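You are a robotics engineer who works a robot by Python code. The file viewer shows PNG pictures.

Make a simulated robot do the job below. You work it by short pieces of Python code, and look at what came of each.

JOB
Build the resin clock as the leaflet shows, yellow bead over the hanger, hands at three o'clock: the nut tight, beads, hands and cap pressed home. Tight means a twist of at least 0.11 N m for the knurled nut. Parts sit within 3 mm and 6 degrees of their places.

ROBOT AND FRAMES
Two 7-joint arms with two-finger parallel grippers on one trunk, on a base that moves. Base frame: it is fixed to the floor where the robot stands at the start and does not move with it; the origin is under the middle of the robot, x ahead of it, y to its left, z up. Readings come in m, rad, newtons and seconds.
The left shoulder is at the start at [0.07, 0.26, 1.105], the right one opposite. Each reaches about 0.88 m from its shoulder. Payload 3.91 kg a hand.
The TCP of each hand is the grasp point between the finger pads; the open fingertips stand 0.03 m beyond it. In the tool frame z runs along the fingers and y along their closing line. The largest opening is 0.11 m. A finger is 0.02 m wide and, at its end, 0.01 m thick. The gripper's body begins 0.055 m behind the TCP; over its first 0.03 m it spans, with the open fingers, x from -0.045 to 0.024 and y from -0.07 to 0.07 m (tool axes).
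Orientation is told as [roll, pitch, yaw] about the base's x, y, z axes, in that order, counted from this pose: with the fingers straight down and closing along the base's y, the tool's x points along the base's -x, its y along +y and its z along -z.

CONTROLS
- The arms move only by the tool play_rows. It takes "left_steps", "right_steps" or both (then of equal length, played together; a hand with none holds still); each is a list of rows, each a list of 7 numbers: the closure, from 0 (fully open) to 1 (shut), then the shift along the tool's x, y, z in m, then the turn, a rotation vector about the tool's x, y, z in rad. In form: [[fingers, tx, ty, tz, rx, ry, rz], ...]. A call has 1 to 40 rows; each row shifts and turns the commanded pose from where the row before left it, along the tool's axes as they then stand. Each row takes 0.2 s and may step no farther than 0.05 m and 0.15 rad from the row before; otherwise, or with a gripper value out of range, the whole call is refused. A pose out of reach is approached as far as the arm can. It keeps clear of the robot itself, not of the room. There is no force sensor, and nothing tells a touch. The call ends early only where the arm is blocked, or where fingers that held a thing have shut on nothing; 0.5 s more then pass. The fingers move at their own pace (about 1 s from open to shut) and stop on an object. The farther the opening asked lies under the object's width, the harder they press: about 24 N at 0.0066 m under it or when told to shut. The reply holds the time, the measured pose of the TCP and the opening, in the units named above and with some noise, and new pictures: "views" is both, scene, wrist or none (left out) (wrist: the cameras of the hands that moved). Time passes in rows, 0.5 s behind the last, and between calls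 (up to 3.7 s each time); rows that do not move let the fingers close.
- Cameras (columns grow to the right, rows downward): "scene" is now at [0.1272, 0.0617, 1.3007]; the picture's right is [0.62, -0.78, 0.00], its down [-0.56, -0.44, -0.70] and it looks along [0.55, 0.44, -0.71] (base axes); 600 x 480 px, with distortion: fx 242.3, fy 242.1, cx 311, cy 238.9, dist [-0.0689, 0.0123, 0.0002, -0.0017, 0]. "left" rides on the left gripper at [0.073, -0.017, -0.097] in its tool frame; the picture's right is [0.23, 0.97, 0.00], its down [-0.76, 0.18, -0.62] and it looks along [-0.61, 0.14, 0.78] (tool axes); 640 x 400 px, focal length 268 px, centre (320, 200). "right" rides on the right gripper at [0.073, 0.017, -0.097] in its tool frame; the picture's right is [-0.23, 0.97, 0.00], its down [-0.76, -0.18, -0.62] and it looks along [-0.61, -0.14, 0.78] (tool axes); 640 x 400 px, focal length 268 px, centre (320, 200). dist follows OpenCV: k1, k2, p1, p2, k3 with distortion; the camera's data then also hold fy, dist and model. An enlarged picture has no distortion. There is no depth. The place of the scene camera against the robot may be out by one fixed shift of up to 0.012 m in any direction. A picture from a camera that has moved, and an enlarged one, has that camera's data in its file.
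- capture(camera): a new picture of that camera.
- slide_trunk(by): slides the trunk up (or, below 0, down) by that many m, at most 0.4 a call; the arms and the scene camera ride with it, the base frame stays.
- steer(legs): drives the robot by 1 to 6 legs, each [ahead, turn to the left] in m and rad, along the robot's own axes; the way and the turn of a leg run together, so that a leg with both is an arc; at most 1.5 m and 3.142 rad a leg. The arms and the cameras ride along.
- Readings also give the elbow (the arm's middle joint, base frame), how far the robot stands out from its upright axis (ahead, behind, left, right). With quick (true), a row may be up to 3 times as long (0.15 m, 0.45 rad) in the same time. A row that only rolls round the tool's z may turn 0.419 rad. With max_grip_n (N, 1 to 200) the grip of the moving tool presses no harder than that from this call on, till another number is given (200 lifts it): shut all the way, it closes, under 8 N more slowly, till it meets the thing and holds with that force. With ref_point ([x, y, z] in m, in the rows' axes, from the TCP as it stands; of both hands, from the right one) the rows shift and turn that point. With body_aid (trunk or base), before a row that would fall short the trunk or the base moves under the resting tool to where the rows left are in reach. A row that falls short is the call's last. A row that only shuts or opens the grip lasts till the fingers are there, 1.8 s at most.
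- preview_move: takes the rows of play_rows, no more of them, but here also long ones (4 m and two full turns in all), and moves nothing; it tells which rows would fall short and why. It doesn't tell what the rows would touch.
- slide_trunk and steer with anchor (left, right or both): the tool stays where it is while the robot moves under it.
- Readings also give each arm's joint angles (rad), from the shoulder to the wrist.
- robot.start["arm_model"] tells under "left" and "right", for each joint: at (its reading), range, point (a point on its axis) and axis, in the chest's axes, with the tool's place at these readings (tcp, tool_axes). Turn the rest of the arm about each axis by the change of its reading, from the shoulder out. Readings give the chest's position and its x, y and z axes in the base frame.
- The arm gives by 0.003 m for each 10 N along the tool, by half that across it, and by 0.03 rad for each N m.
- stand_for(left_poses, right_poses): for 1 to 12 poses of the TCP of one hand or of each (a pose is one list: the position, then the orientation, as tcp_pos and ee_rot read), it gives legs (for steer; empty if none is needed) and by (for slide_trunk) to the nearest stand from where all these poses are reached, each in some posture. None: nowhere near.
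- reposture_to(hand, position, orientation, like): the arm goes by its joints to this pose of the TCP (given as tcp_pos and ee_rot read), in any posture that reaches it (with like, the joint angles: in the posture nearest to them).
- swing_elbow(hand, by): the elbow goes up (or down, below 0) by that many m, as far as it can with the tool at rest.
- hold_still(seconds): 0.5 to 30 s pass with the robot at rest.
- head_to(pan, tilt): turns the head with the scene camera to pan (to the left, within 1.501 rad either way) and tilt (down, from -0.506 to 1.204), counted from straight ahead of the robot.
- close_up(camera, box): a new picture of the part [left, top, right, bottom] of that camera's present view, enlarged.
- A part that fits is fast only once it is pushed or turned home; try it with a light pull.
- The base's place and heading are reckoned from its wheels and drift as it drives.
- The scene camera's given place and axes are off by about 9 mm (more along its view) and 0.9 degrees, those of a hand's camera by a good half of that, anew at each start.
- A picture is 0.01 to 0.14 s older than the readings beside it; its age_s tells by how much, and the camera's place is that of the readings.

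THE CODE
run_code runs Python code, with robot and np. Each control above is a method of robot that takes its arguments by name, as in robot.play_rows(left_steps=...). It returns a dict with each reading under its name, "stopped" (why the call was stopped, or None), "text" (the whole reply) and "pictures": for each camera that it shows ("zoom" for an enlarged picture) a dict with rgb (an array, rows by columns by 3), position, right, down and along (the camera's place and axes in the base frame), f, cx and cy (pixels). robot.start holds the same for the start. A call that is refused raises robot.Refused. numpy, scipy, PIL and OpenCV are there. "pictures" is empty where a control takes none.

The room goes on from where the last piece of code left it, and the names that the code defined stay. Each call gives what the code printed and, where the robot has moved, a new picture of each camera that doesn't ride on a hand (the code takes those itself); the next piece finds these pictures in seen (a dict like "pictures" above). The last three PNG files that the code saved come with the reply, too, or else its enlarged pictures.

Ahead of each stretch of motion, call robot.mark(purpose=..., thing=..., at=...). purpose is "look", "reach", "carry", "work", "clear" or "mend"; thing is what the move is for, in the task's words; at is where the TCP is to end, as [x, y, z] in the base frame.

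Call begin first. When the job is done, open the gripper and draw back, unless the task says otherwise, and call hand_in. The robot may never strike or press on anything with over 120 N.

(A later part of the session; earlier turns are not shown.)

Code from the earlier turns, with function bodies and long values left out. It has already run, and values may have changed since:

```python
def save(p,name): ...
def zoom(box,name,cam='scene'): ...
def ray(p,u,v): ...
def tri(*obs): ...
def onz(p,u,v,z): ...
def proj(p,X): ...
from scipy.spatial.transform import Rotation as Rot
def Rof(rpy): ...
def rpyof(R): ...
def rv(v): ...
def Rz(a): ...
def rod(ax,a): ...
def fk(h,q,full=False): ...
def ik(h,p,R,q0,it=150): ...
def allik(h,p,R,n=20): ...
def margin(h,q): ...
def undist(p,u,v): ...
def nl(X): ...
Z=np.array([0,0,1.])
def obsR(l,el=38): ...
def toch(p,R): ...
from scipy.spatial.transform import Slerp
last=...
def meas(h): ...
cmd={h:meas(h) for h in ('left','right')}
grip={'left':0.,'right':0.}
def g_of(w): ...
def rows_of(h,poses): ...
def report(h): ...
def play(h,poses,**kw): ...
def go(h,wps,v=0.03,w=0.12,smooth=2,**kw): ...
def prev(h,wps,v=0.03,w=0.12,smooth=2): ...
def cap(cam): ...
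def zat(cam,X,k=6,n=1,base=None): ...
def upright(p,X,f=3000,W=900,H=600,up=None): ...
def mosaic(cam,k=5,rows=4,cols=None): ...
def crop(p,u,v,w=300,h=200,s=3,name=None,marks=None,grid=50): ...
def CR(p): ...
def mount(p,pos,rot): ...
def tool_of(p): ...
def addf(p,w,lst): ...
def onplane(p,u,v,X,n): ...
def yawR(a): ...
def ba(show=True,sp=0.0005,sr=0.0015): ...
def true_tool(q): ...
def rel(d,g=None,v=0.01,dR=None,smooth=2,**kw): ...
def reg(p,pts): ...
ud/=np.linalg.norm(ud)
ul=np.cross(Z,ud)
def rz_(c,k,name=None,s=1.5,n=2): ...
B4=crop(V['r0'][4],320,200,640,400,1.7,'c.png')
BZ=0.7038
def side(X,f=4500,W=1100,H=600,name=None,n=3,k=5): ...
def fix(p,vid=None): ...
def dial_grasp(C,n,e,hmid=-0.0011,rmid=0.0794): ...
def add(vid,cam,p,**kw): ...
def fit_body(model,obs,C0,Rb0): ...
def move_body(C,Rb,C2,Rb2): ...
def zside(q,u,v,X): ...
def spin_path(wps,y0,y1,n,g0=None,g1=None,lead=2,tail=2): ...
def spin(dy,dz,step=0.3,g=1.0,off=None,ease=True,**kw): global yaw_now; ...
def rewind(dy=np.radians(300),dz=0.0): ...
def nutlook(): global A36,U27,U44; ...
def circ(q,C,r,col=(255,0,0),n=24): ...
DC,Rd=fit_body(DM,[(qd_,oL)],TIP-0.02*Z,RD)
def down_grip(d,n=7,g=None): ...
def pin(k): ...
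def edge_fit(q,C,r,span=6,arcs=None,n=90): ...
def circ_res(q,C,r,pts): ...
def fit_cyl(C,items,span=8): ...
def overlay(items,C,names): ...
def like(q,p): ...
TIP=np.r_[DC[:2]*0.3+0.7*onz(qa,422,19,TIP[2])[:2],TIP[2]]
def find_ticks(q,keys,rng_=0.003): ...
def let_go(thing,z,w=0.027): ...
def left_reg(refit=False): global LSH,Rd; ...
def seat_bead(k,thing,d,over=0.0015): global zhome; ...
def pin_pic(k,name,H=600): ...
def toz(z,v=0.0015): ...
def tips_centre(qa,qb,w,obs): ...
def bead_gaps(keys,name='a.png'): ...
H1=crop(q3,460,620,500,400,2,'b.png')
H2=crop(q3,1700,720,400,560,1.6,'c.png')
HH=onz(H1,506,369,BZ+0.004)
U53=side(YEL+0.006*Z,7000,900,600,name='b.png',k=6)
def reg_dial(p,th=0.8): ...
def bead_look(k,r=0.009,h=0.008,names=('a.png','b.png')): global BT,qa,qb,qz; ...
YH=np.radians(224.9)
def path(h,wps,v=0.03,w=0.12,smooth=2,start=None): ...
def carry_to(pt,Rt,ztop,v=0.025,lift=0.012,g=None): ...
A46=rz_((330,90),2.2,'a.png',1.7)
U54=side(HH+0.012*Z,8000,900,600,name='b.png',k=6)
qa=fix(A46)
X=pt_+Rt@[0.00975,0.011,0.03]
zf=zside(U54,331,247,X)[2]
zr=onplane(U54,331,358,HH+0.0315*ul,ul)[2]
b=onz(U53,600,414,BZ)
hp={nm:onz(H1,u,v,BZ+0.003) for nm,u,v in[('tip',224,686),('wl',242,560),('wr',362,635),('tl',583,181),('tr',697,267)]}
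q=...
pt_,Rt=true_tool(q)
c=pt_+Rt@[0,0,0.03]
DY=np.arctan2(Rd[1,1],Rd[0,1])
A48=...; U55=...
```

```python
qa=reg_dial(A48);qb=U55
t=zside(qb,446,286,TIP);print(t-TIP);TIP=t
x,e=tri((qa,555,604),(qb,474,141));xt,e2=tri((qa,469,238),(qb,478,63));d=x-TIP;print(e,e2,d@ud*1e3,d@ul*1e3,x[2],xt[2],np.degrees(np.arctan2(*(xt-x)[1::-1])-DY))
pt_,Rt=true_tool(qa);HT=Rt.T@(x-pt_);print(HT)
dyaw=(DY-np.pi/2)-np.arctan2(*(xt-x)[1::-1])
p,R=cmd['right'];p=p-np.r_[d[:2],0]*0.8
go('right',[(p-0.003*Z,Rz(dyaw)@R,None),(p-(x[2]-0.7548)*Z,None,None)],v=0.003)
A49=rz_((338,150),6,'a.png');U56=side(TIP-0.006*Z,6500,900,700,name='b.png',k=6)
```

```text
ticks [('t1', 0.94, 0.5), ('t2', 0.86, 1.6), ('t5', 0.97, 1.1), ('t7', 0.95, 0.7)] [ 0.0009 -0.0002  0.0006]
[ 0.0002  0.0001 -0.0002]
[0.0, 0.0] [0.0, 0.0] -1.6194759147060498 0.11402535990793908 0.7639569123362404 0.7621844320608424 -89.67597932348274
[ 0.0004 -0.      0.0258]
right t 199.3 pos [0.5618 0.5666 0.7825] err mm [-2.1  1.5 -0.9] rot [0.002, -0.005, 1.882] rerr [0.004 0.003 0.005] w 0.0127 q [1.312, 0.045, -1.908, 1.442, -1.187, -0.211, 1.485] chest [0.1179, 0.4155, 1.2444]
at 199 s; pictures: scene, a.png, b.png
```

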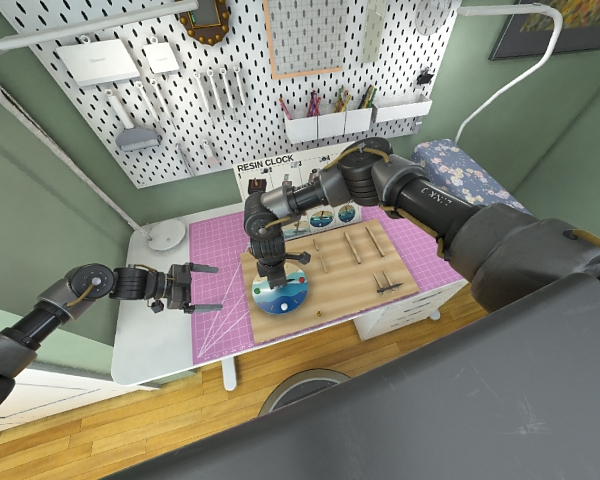

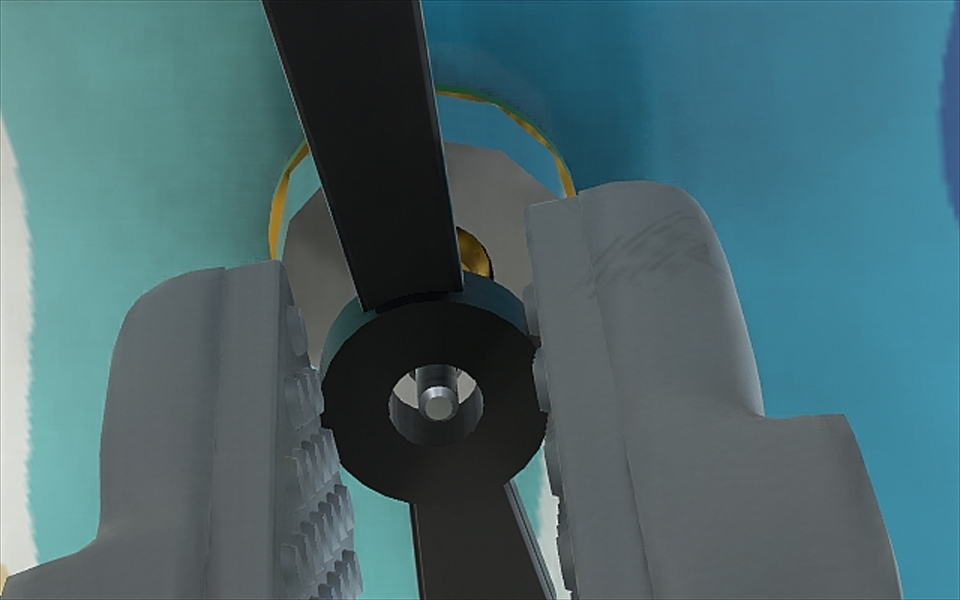

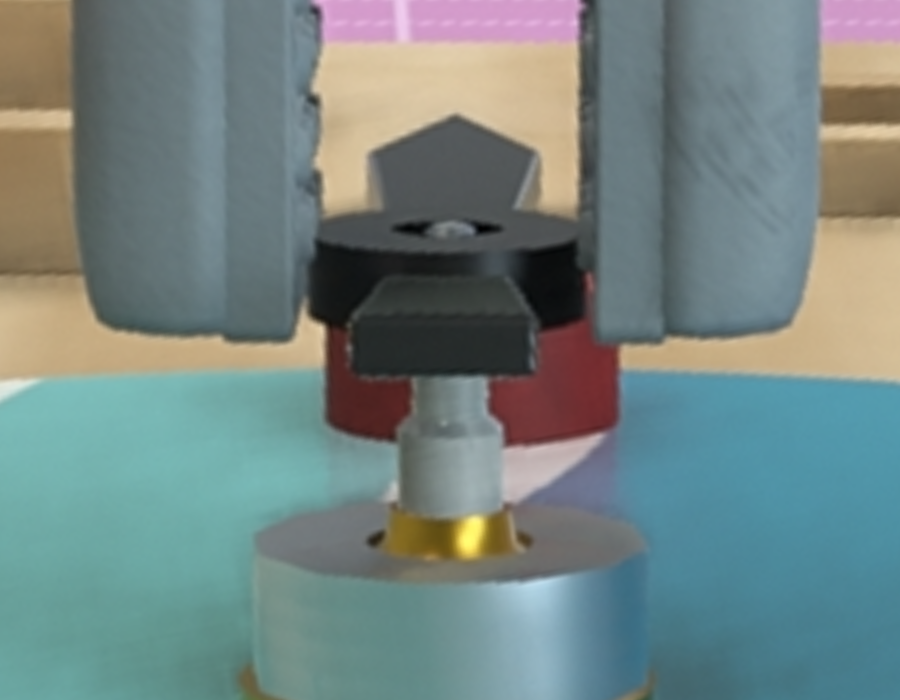

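```python
qa=reg(A49,[(TIP,438,407)]);qb=reg(U56,[(TIP,451,226)])
x,e=tri((qa,436,405),(qb,447,228));d=x-TIP;print(e,d@ud*1e3,d@ul*1e3,x[2])
robot.mark(purpose='work',thing='hour hand',at=[TIP[0],TIP[1],0.771])
p,R=cmd['right'];p=p-np.r_[d[:2],0]*0.6;zhome=p[2]-(x[2]-0.7451)
go('right',[(np.r_[p[:2],zhome+0.002],None,None)],v=0.002)
A50=rz_((338,150),6,'a.png');U57=side(TIP-0.01*Z,6500,900,700,name='b.png',k=6)
```

```text
[0.0001, 0.0001] 0.14617537281837706 -0.09485978098051238 0.7552465097789018
right t 200.8 pos [0.562  0.5651 0.7748] err mm [-1.8 -0.  -0.5] rot [0.0, -0.005, 1.882] rerr [0.005 0.002 0.005] w 0.0127 q [1.299, 0.042, -1.915, 1.421, -1.175, -0.215, 1.468] chest [0.1178, 0.4154, 1.2445]
at 201 s; pictures: scene, a.png, b.png
```

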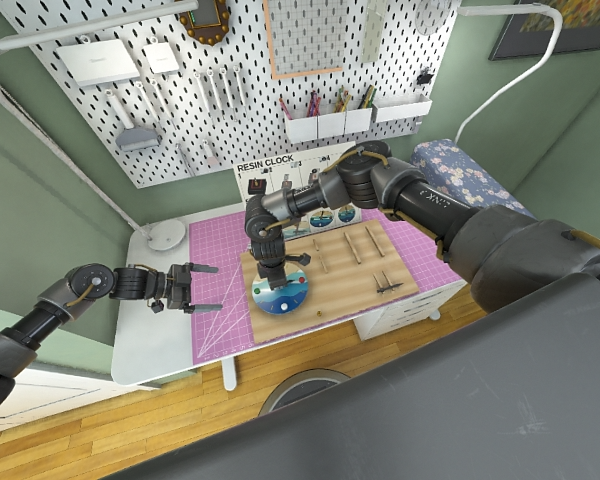

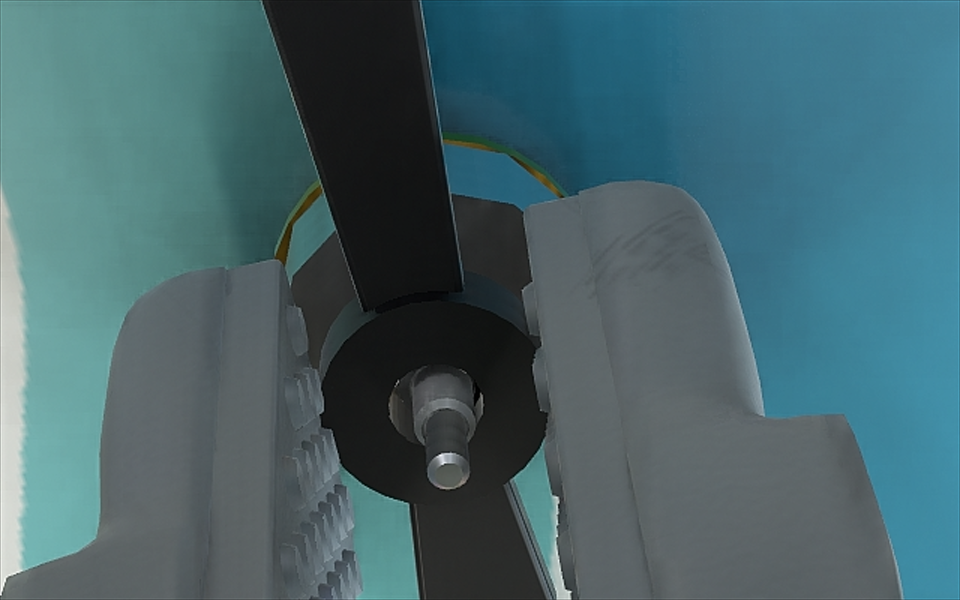

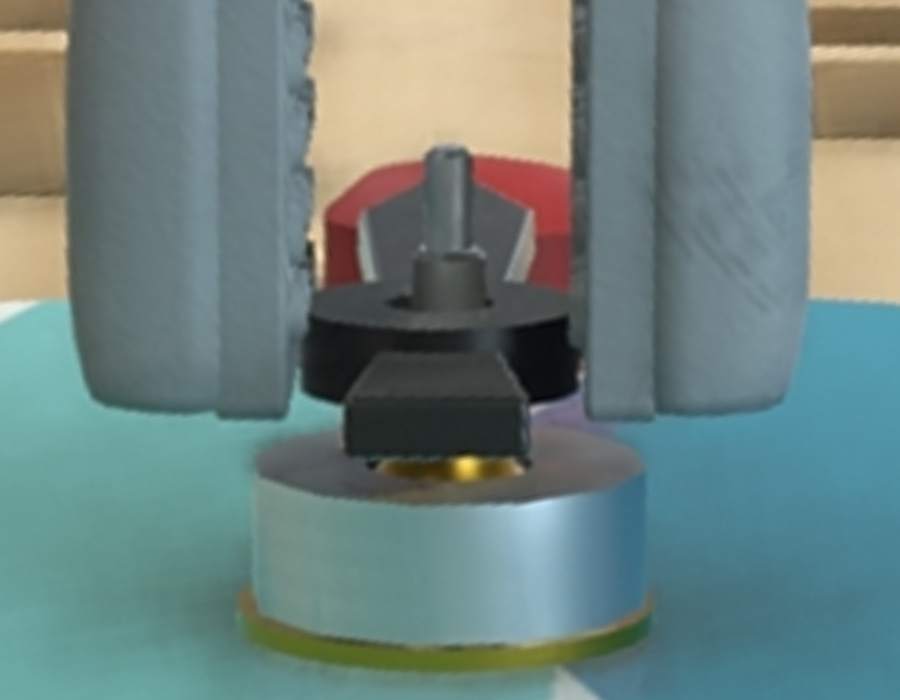

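```python
p,R=cmd['right'];p=p-0.0003*ud;zhome-=0.0004
go('right',[(np.r_[p[:2],zhome+0.001],None,None),(np.r_[p[:2],zhome-0.005],None,None)],v=0.0015,smooth=1)
A51=rz_((338,150),6,'a.png');U58=side(TIP-0.01*Z,6500,900,700,name='b.png',k=6)
```

```text
right t 201.9 pos [0.5614 0.5661 0.773 ] err mm [-2.2  1.1  5.1] rot [-0.003, -0.001, 1.881] rerr [ 0.002 -0.003  0.004] w 0.0127 q [1.293, 0.038, -1.916, 1.408, -1.175, -0.216, 1.466] chest [0.1171, 0.4141, 1.2452]
at 202 s; pictures: scene, a.png, b.png
```

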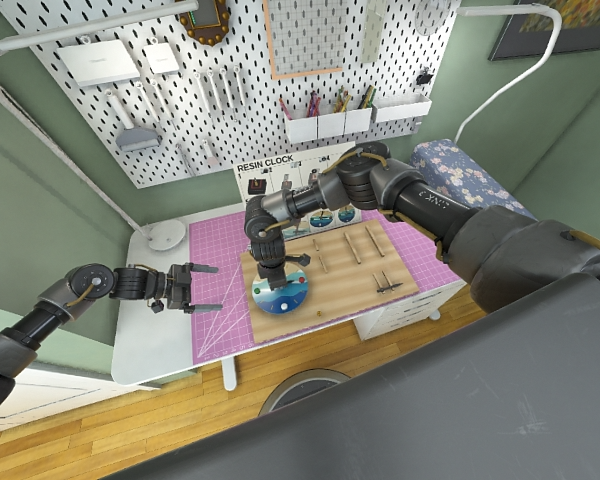

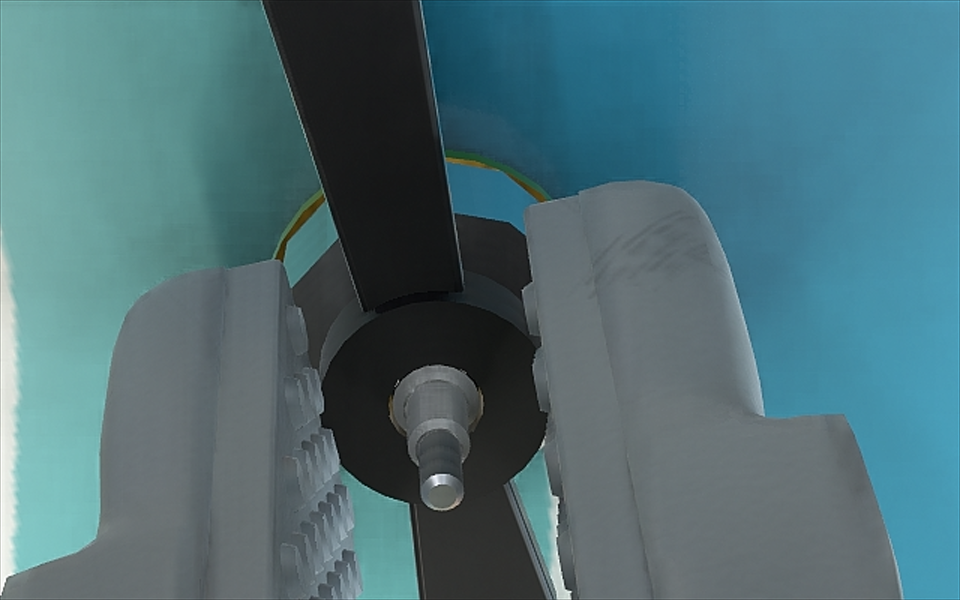

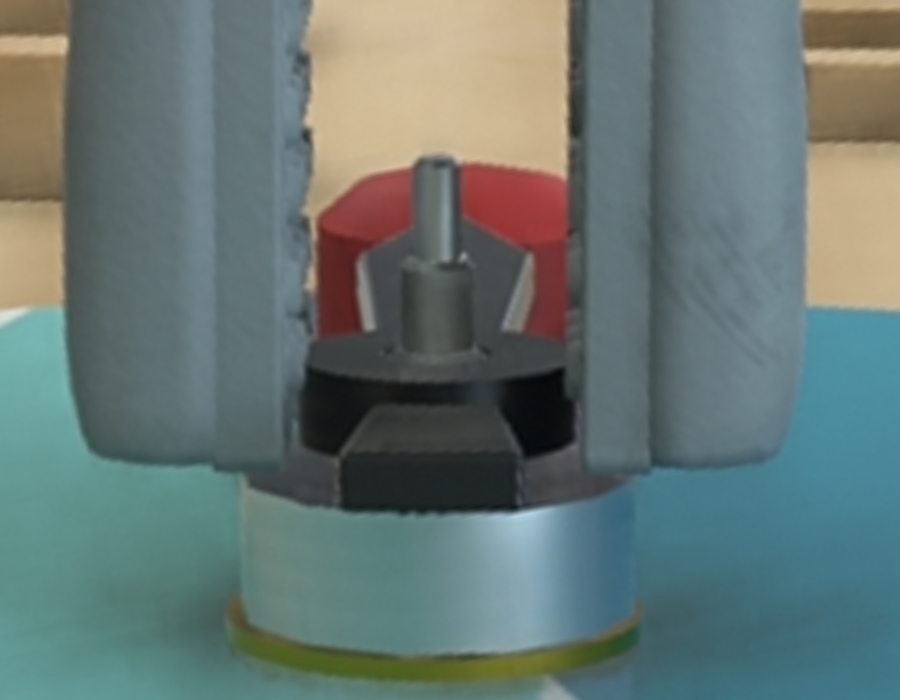

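```python
toz(zhome+0.0022,0.003)
A52=rz_((338,150),6,'a.png');U59=side(TIP-0.01*Z,6500,900,700,name='b.png',k=6)
```

```text
right t 203.0 pos [0.5609 0.5656 0.7732] err mm [-2.7  0.6 -1.9] rot [-0.002, -0.001, 1.878] rerr [ 0.002 -0.002  0.001] w 0.0127 q [1.295, 0.042, -1.915, 1.421, -1.178, -0.222, 1.473] chest [0.1176, 0.4156, 1.2449]
at 203 s; pictures: scene, a.png, b.png
```

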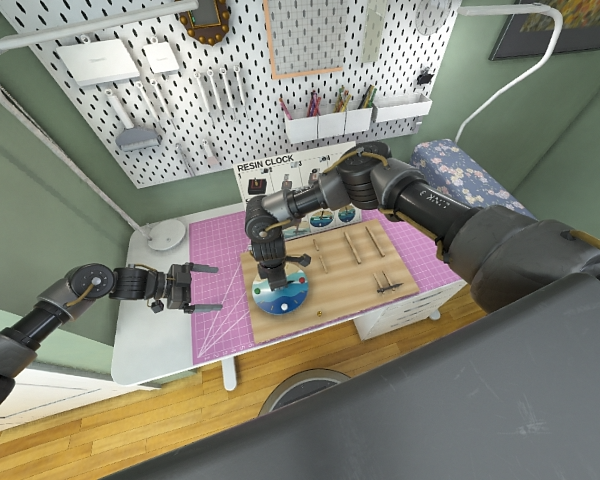

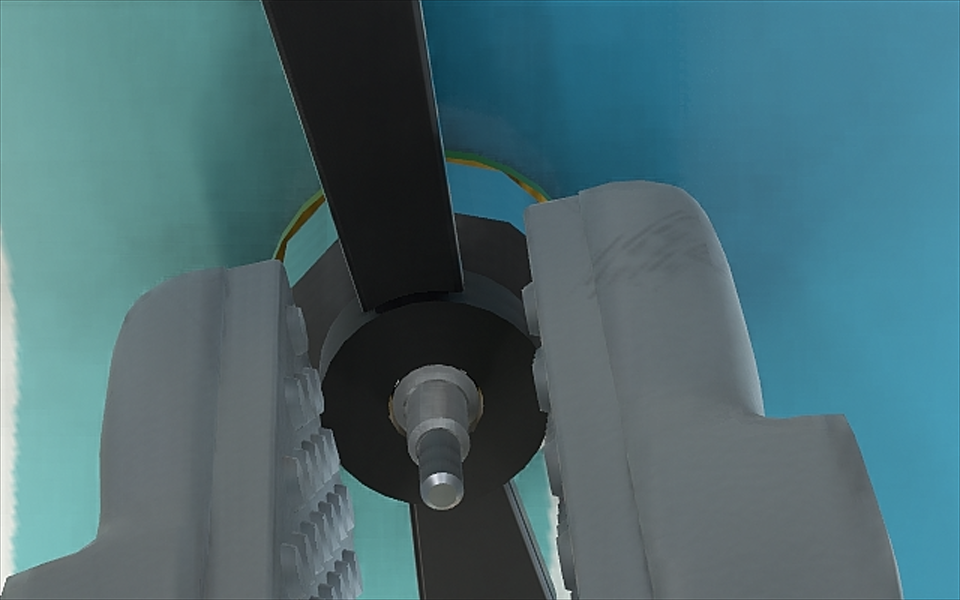

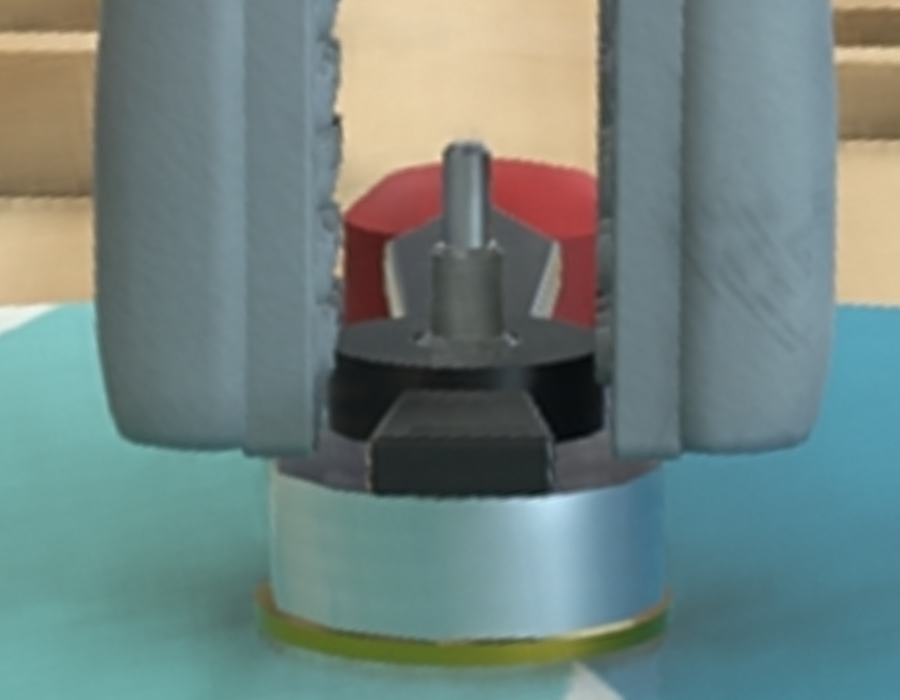

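```python
MH,_=tri((fix(B4,'r0'),408,375),(H2,346,752));MT_,e=tri((fix(B4,'r0'),84,436),(H2,361,89));print(MH,MT_,e)
md=MT_-MH;YM=np.arctan2(md[1],md[0])+np.pi;print(np.degrees(YM),np.linalg.norm(md))
let_go('hour hand',zhome+0.001,0.021)
robot.mark(purpose='reach',thing='minute hand',at=[MH[0],MH[1],MH[2]+0.0265])
go('right',carry_to(np.r_[MH[:2]+0.0015*ud[:2],MH[2]+0.04],yawR(YM),0.80,0.035),smooth=3)
left_reg(True)
A53=rz_((330,90),2.2,'a.png',1.7);U60=side(MH+0.002*Z,8000,900,600,name='b.png',k=6);U61=side(TIP-0.01*Z,6500,900,700,name='c.png',k=6)
```

```text
[0.5683 0.2411 0.7165] [0.5945 0.1685 0.7149] [0.0, 0.0]
109.82744078288346 0.077216332661918
right t 203.9 pos [0.5612 0.566  0.773 ] err mm [-2.4  1.  -0.9] rot [-0.002, 0.001, 1.878] rerr [-0.    -0.002  0.001] w 0.021 q [1.293, 0.04, -1.915, 1.415, -1.178, -0.22, 1.47] chest [0.1174, 0.4154, 1.245]  
right t 207.7 pos [0.5683 0.2423 0.7563] err mm [-1.4  0.7 -0.2] rot [0.003, -0.003, 1.915] rerr [ 0.002  0.004 -0.002] w 0.021 q [1.229, 0.885, -2.04, 2.016, -0.962, -0.49, 1.08] chest [0.1195, 0.415, 1.2458]  
left 6 [ 0.47 -0.3  -3.36] 0.28
left 6 [ 0.01 -0.   -0.19] 0.32
at 208 s; pictures: scene, a.png, b.png, c.png
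```

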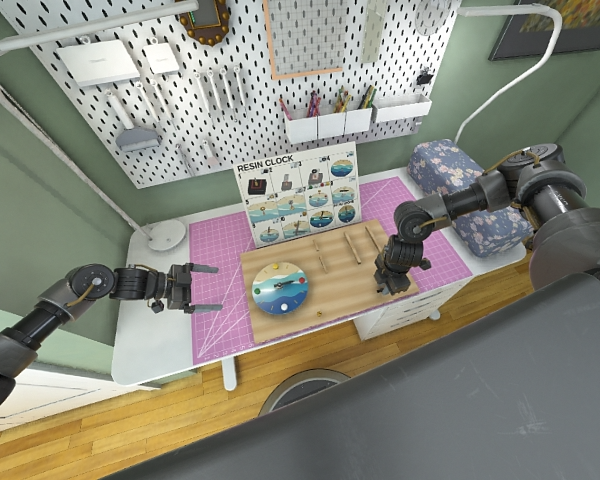

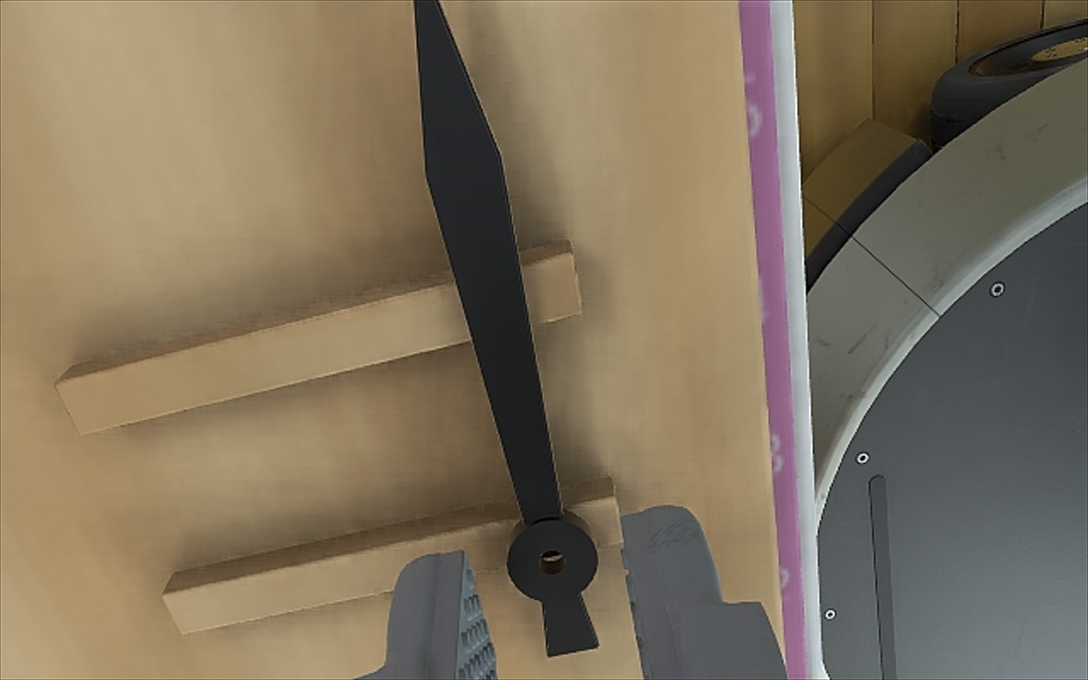

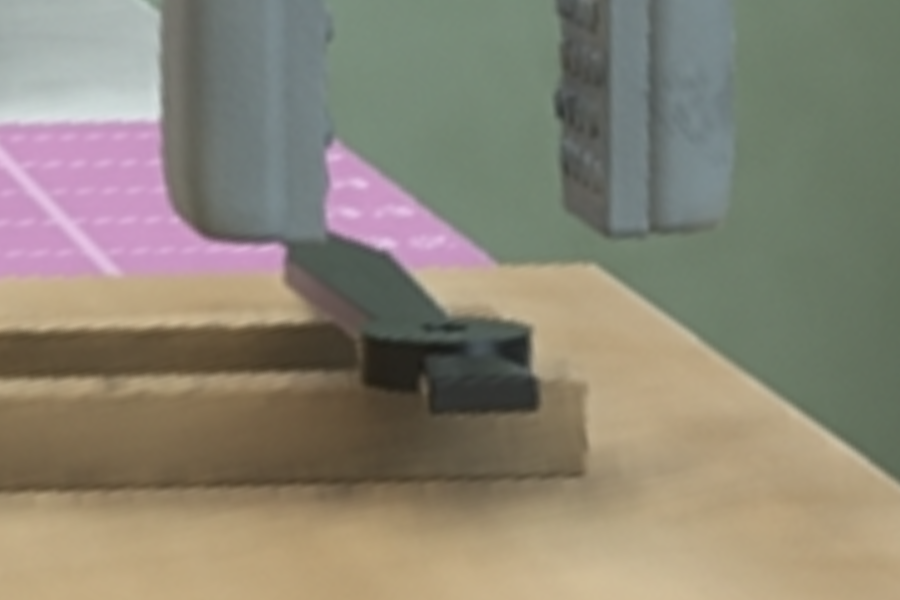

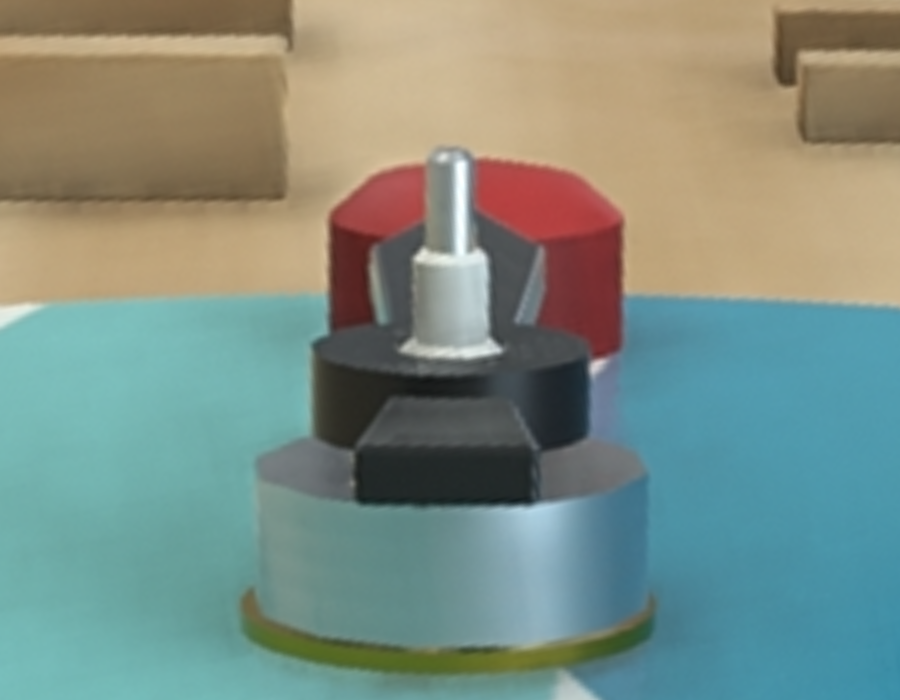

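```python
qa=reg(A53,[(MH,552,562)]);qb=reg(U60,[(MH,446,328)])
c=tips_centre(qa,qb,0.021,[(-1,1,611,238),(-1,-1,327,243)]);print(c,(c-MH)*1e3)
down_grip(np.r_[MH[:2]-c[:2],MH[2]-0.0036-c[2]])
U62=side(MH+0.002*Z,8000,900,600,name='c.png',k=6)
DY=np.arctan2(Rd[1,1],Rd[0,1]);print(np.degrees(DY))
if last['right_width']>0.011 and not last['stopped']:
    robot.mark(purpose='carry',thing='minute hand',at=[TIP[0],TIP[1],0.776])
    go('right',carry_to(TIP+Z*0.037+0.002*ud,yawR(DY+np.pi),0.80,0.03,lift=0.016),w=0.13,smooth=3,max_grip_n=200)
    left_reg();A54=rz_((330,90),2.1,'a.png',1.7);U63=side(TIP-0.004*Z+0.025*ud,3400,1200,500,name='b.png',k=5)
```

```text
dz -0.3181478859693443
[0.5682 0.2415 0.725 ] [-0.0999  0.3864  8.4655]
right t 209.7 pos [0.5687 0.2412 0.743 ] err mm [-1.1 -0.  -1.5] rot [0.002, -0.003, 1.915] rerr [ 0.002  0.003 -0.002] w 0.0135 q [1.197, 0.876, -2.04, 1.983, -0.934, -0.501, 1.051] chest [0.1195, 0.415, 1.2458]  
17.6795697460087
right t 214.0 pos [0.561 0.565 0.791] err mm [-2.8 -0.2 -1.4] rot [-0.004, -0.002, -2.831] rerr [0.003 0.003 0.002] w 0.013 q [1.395, 0.024, -2.018, 1.491, -1.105, -0.14, -0.014] chest [0.1197, 0.4153, 1.2448]  
left 6 [-0.08  0.05  0.  ] 0.21
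left 6 [ 0.02 -0.    0.  ] 0.21
at 214 s; pictures: scene, c.png, a.png, b.png
```

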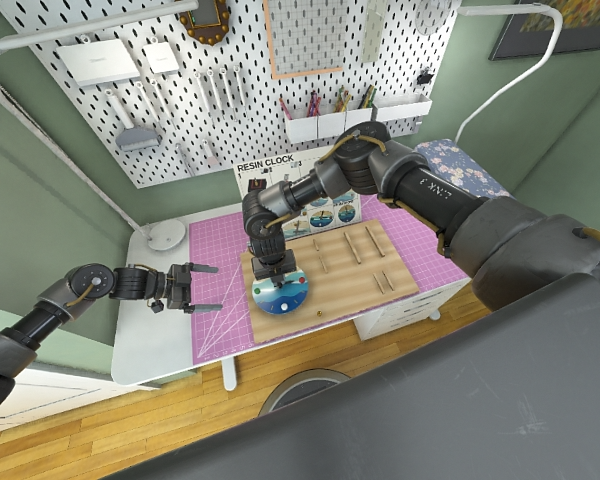

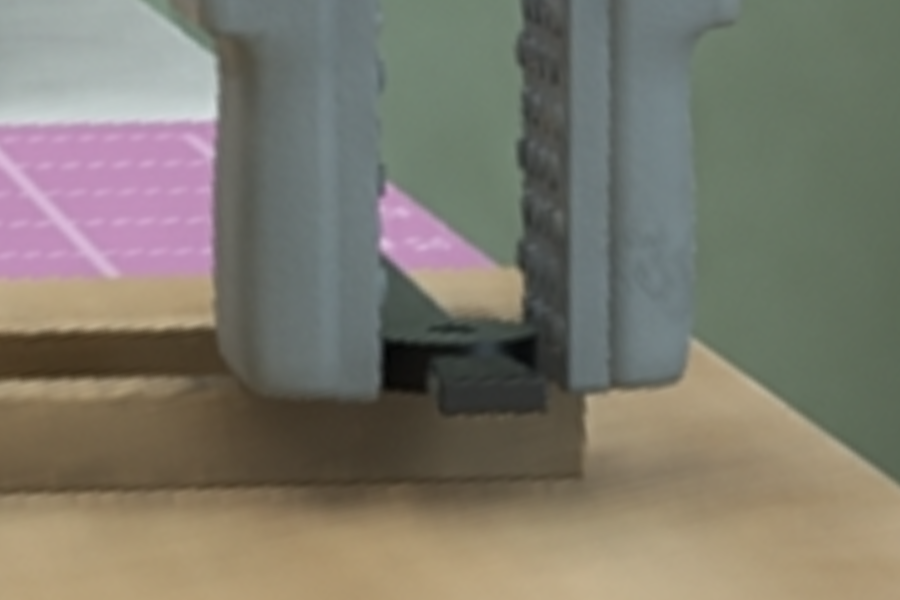

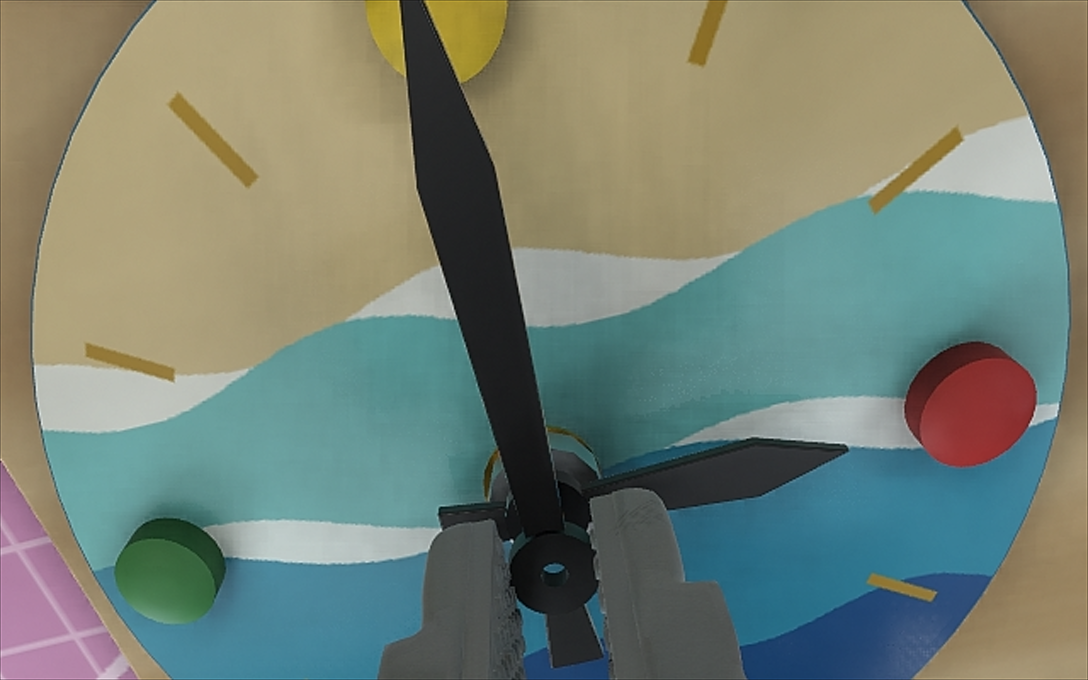

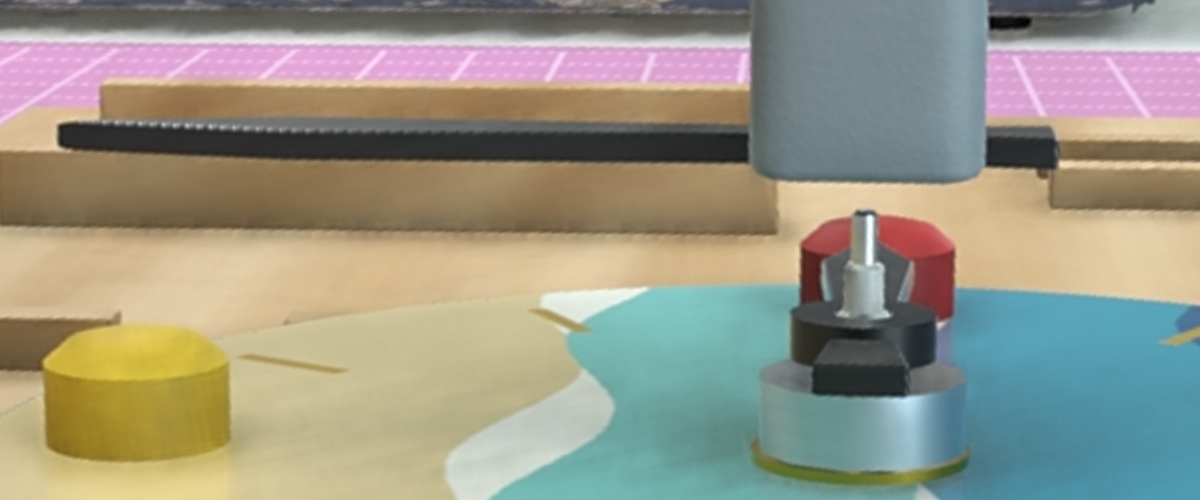

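```python
qa=reg_dial(A54);qb=U63
t=zside(qb,865,212,TIP);print(t-TIP);TIP=t
xa,e=tri((qa,553,668),(qb,1058,141));print(xa,e)
x=onz(qa,554,575,xa[2]+0.0015);xw=(onz(qa,496,168,xa[2])+onz(qa,418,189,xa[2]))/2;d=x-TIP
print(d@ud*1e3,d@ul*1e3,x[2],np.degrees(np.arctan2(*(xw-x)[1::-1])-DY),'tip z',zside(qb,58,125,x+0.077*Rd[:,1])[2],'hour',np.degrees(np.arctan2(*(onz(qa,848,451,0.744)-TIP)[1::-1])-DY))
pt_,Rt=true_tool(qa);HT=Rt.T@(x-pt_);print(HT)
dyaw=DY-np.arctan2(*(xw-x)[1::-1])
p,R=cmd['right'];p=p-np.r_[d[:2],0]*0.8
go('right',[(p-(x[2]-0.004-TIP[2]-0.0004)*Z,Rz(dyaw)@R,None)],v=0.002)
def hub_look():
    global A55,U64,qa
    qa=reg_dial(rz_((330,90),2.1,None,1.7));A55=like(qa,rz_((338,150),6,'a.png'));U64=side(TIP-0.006*Z,6500,900,700,name='b.png',k=6)
    pt_,Rt=true_tool(qa);d=pt_+Rt@HT-TIP;print('hub-tip',d@ud*1e3,d@ul*1e3,d[2]*1e3);return d
d=hub_look()
```

```text
ticks [('t2', 0.86, 0.7), ('t4', 0.91, 0.5), ('t10', 0.87, 0.3), ('t11', 0.95, 0.5)] [-0.0011 -0.0009 -0.0003]
[-0.0001 -0.     -0.0001]
[0.5439 0.5621 0.7628] [0.0, 0.0]
0.13417987548951543 -0.42958600251150303 0.7643111313078006 1.0463046121494728 tip z 0.762458083938424 hour -89.58661248709389
[ 0.0006 -0.0001  0.0259]
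right t 215.3 pos [0.5609 0.5648 0.7875] err mm [-2.7 -0.7 -0.2] rot [-0.003, -0.001, -2.847] rerr [0.003 0.002 0.004] w 0.013 q [1.384, 0.021, -2.018, 1.477, -1.103, -0.143, -0.003] chest [0.1198, 0.4151, 1.2448]  
ticks [('t2', 0.87, 1.1), ('t4', 0.91, 0.5), ('t10', 0.87, 0.5), ('t11', 0.94, 0.8)] [-0.0011 -0.0012 -0.0002]
hub-tip 0.05187806637559362 0.15657825906683243 4.889681386734401
at 215 s; pictures: scene, a.png, b.png
```

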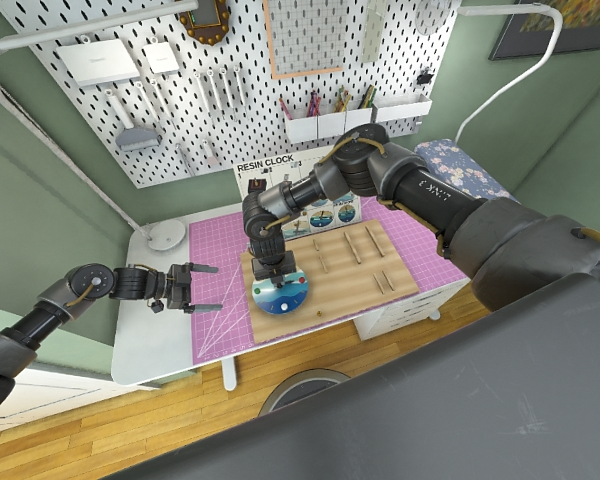

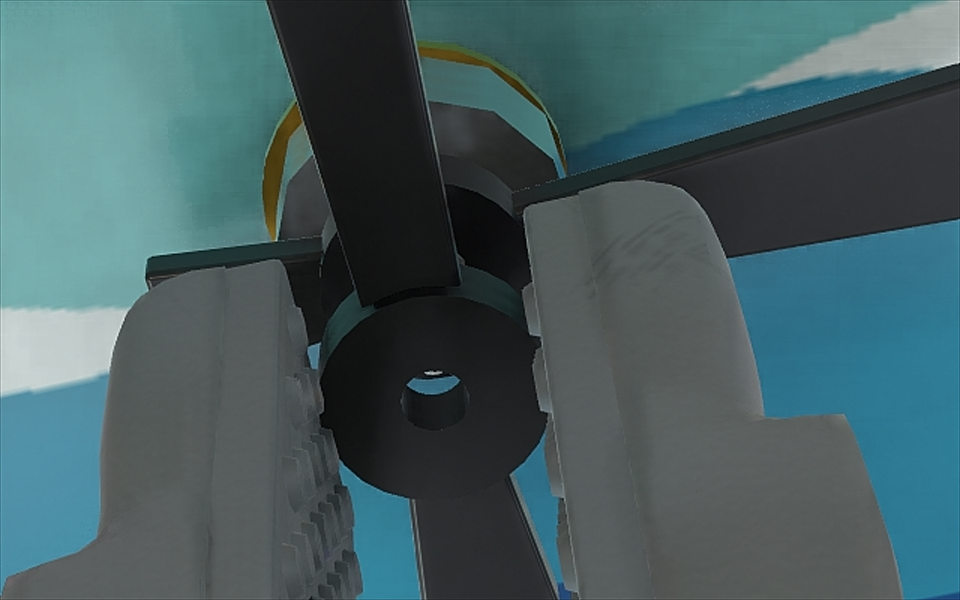

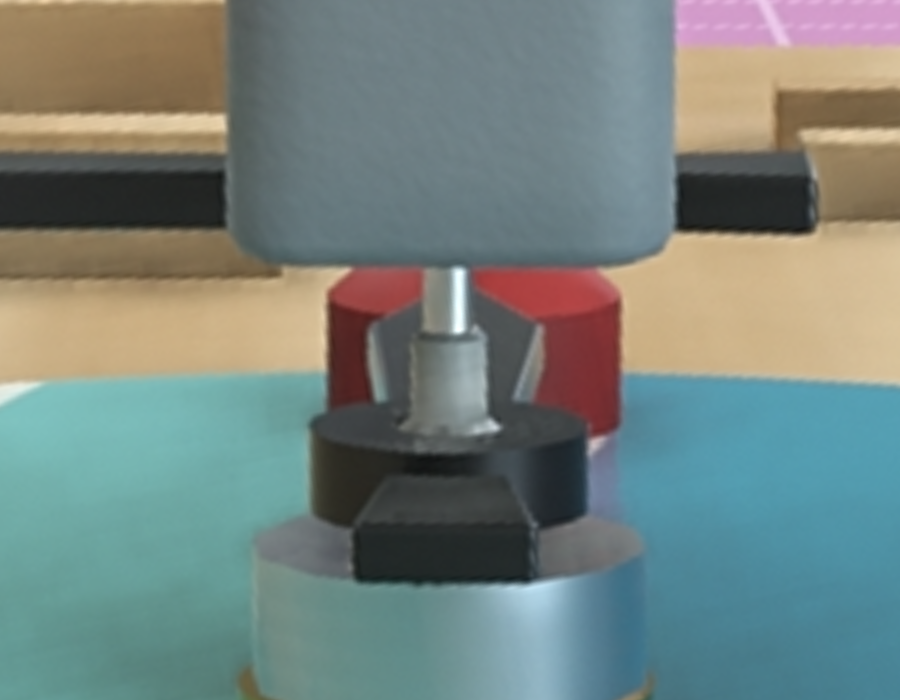

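```python
robot.mark(purpose='work',thing='minute hand',at=[TIP[0],TIP[1],0.776])
p,R=cmd['right'];zhome=p[2]-(TIP[2]+d[2]-0.7500)
go('right',[(np.r_[p[:2],zhome+0.004],None,None)],v=0.002)
d=hub_look()
```

```text
right t 216.7 pos [0.5615 0.5667 0.78  ] err mm [-2.1  1.2 -1.6] rot [-0.003, -0.001, -2.849] rerr [0.003 0.002 0.002] w 0.013 q [1.372, 0.016, -2.025, 1.457, -1.094, -0.147, -0.016] chest [0.1197, 0.415, 1.2449]  
ticks [('t2', 0.87, 1.3), ('t4', 0.92, 0.4), ('t10', 0.86, 0.8), ('t11', 0.95, 0.9)] [-0.0007 -0.0014 -0.0005]
hub-tip 0.27971348050476563 0.4867695933491444 -1.7971600326411874
at 217 s; pictures: scene, a.png, b.png
```

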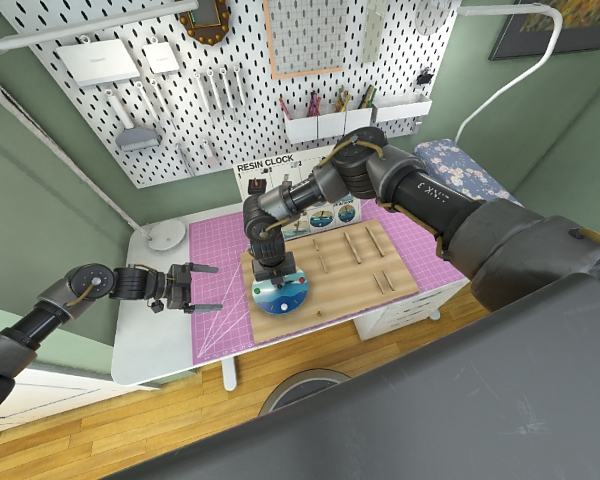

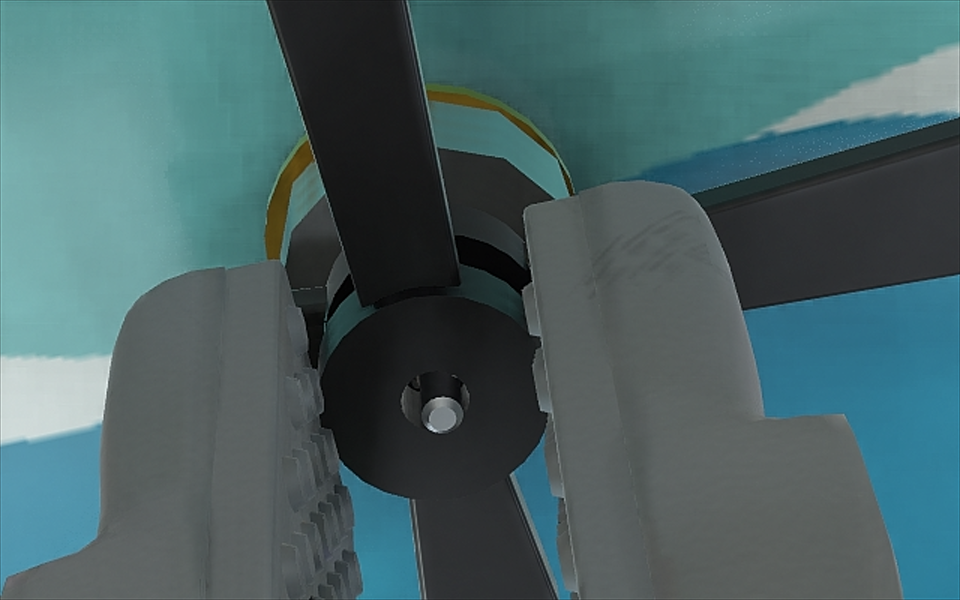

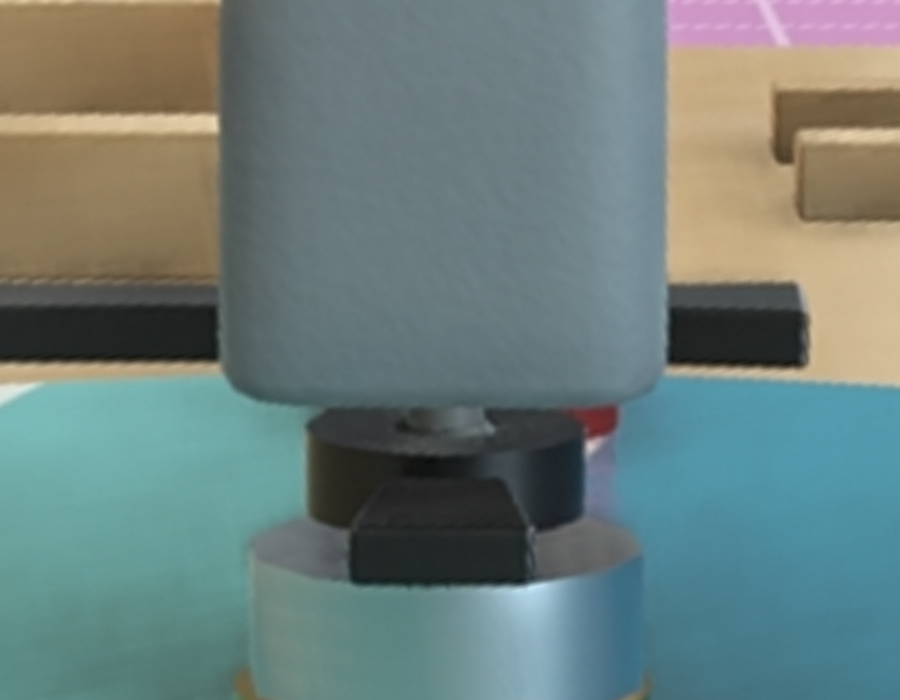

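```python
p,R=cmd['right'];p=p-np.r_[d[:2],0]*0.7
go('right',[(p-0.0002*Z,None,None),(np.r_[p[:2],zhome-0.005],None,None)],v=0.0015,smooth=1)
d=hub_look();U65=side(TIP-0.008*Z+0.025*ud,3400,1200,500,name='c.png',k=5)
```

```text
right t 218.1 pos [0.5613 0.5655 0.7773] err mm [-2.3  0.4  4.7] rot [-0.003, 0.001, -2.849] rerr [ 0.003 -0.     0.002] w 0.013 q [1.363, 0.014, -2.028, 1.445, -1.089, -0.148, -0.024] chest [0.1182, 0.4147, 1.2444]  
ticks [('t2', 0.86, 1.2), ('t4', 0.92, 0.7), ('t10', 0.87, 0.6), ('t11', 0.96, 1.4)] [-0.0002 -0.0009  0.0001]
hub-tip 0.17317071886020516 0.09060102367775323 -5.1111279261217835
at 218 s; pictures: scene, a.png, b.png, c.png
```

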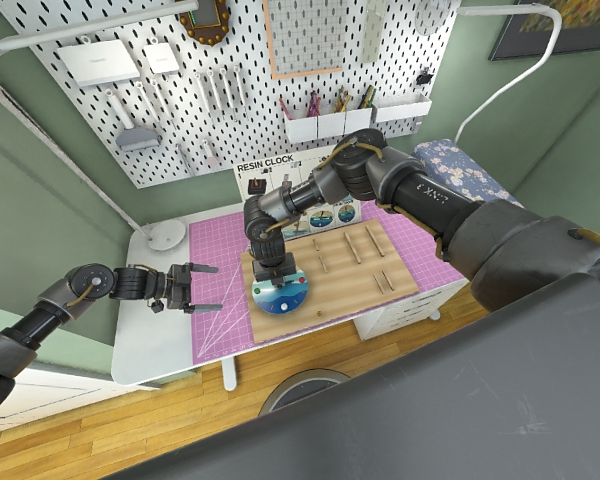

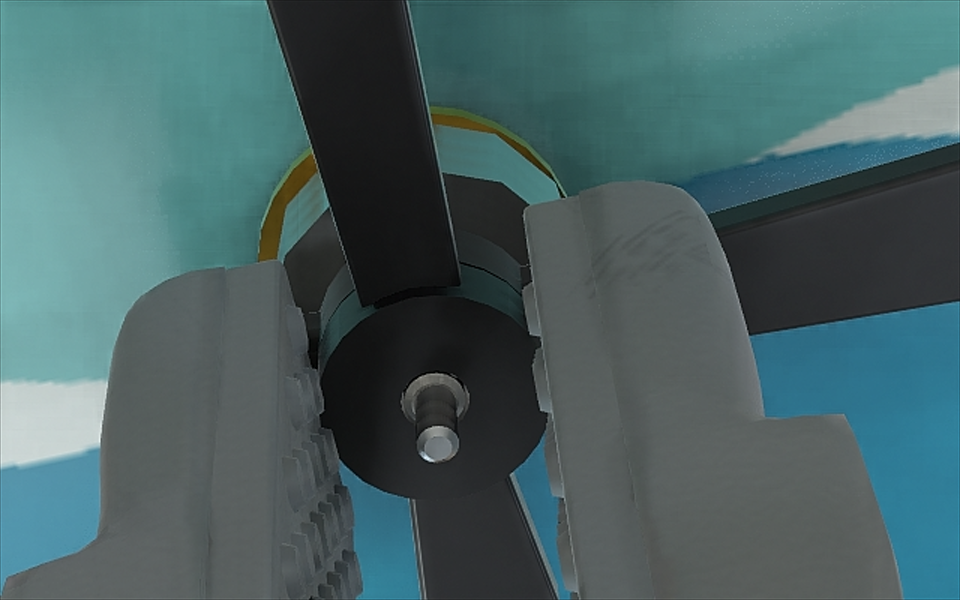

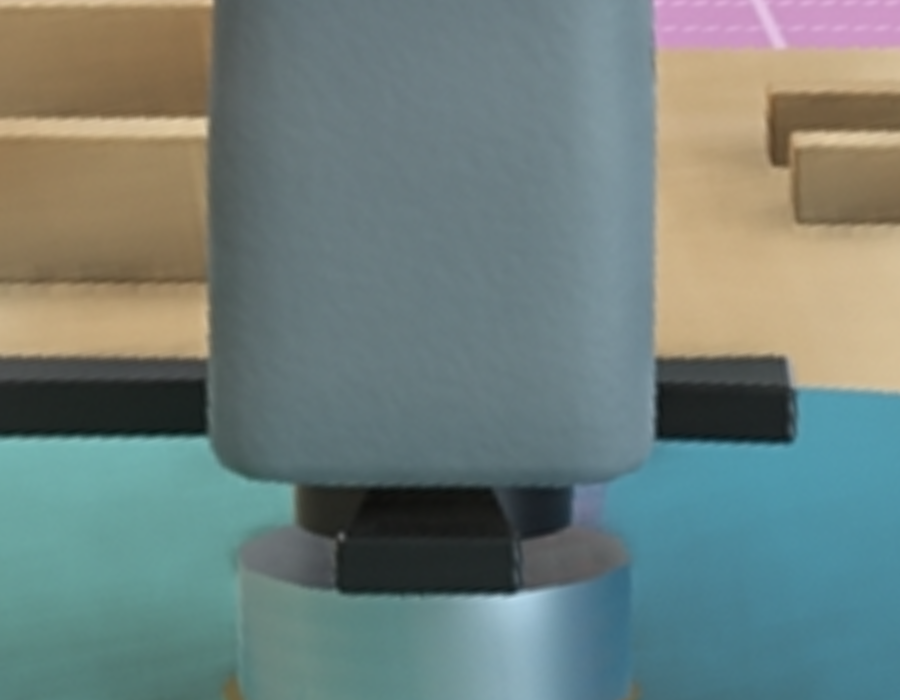

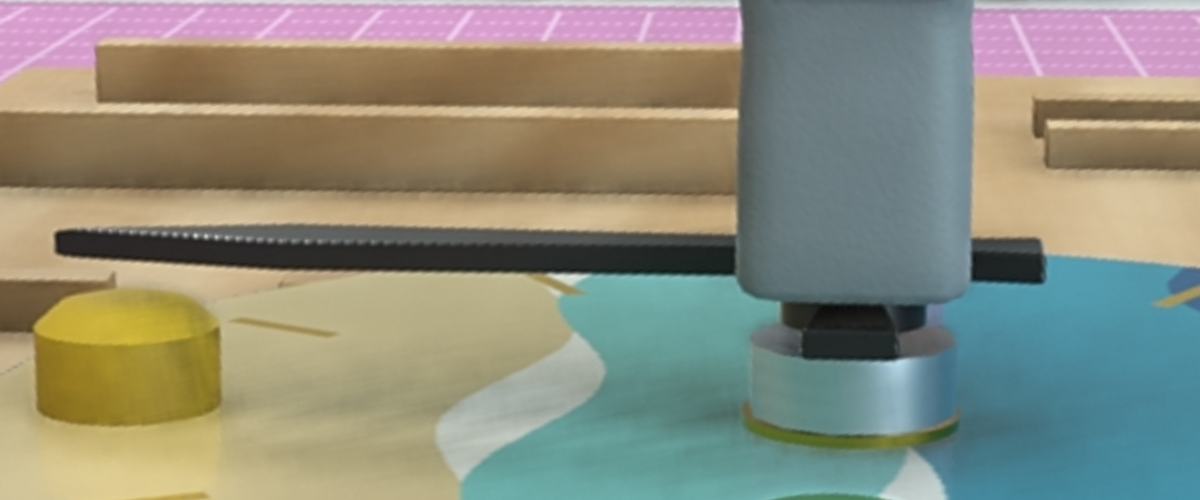

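```python
toz(zhome+0.0024,0.003)
d=hub_look()
```

```text
right t 219.0 pos [0.562  0.5655 0.7776] err mm [-1.6  0.4 -2.4] rot [-0.003, -0.001, -2.847] rerr [0.003 0.002 0.004] w 0.013 q [1.367, 0.017, -2.025, 1.454, -1.093, -0.15, -0.021] chest [0.1186, 0.4161, 1.2452]  
ticks [('t2', 0.87, 2.2), ('t4', 0.91, 1.5), ('t10', 0.86, 1.9), ('t11', 0.95, 1.3)] [-0.0003 -0.0011 -0.0003]
hub-tip 0.23416434764384403 -0.06883222508337787 -4.939153773030891
at 219 s; pictures: scene, a.png, b.png
```

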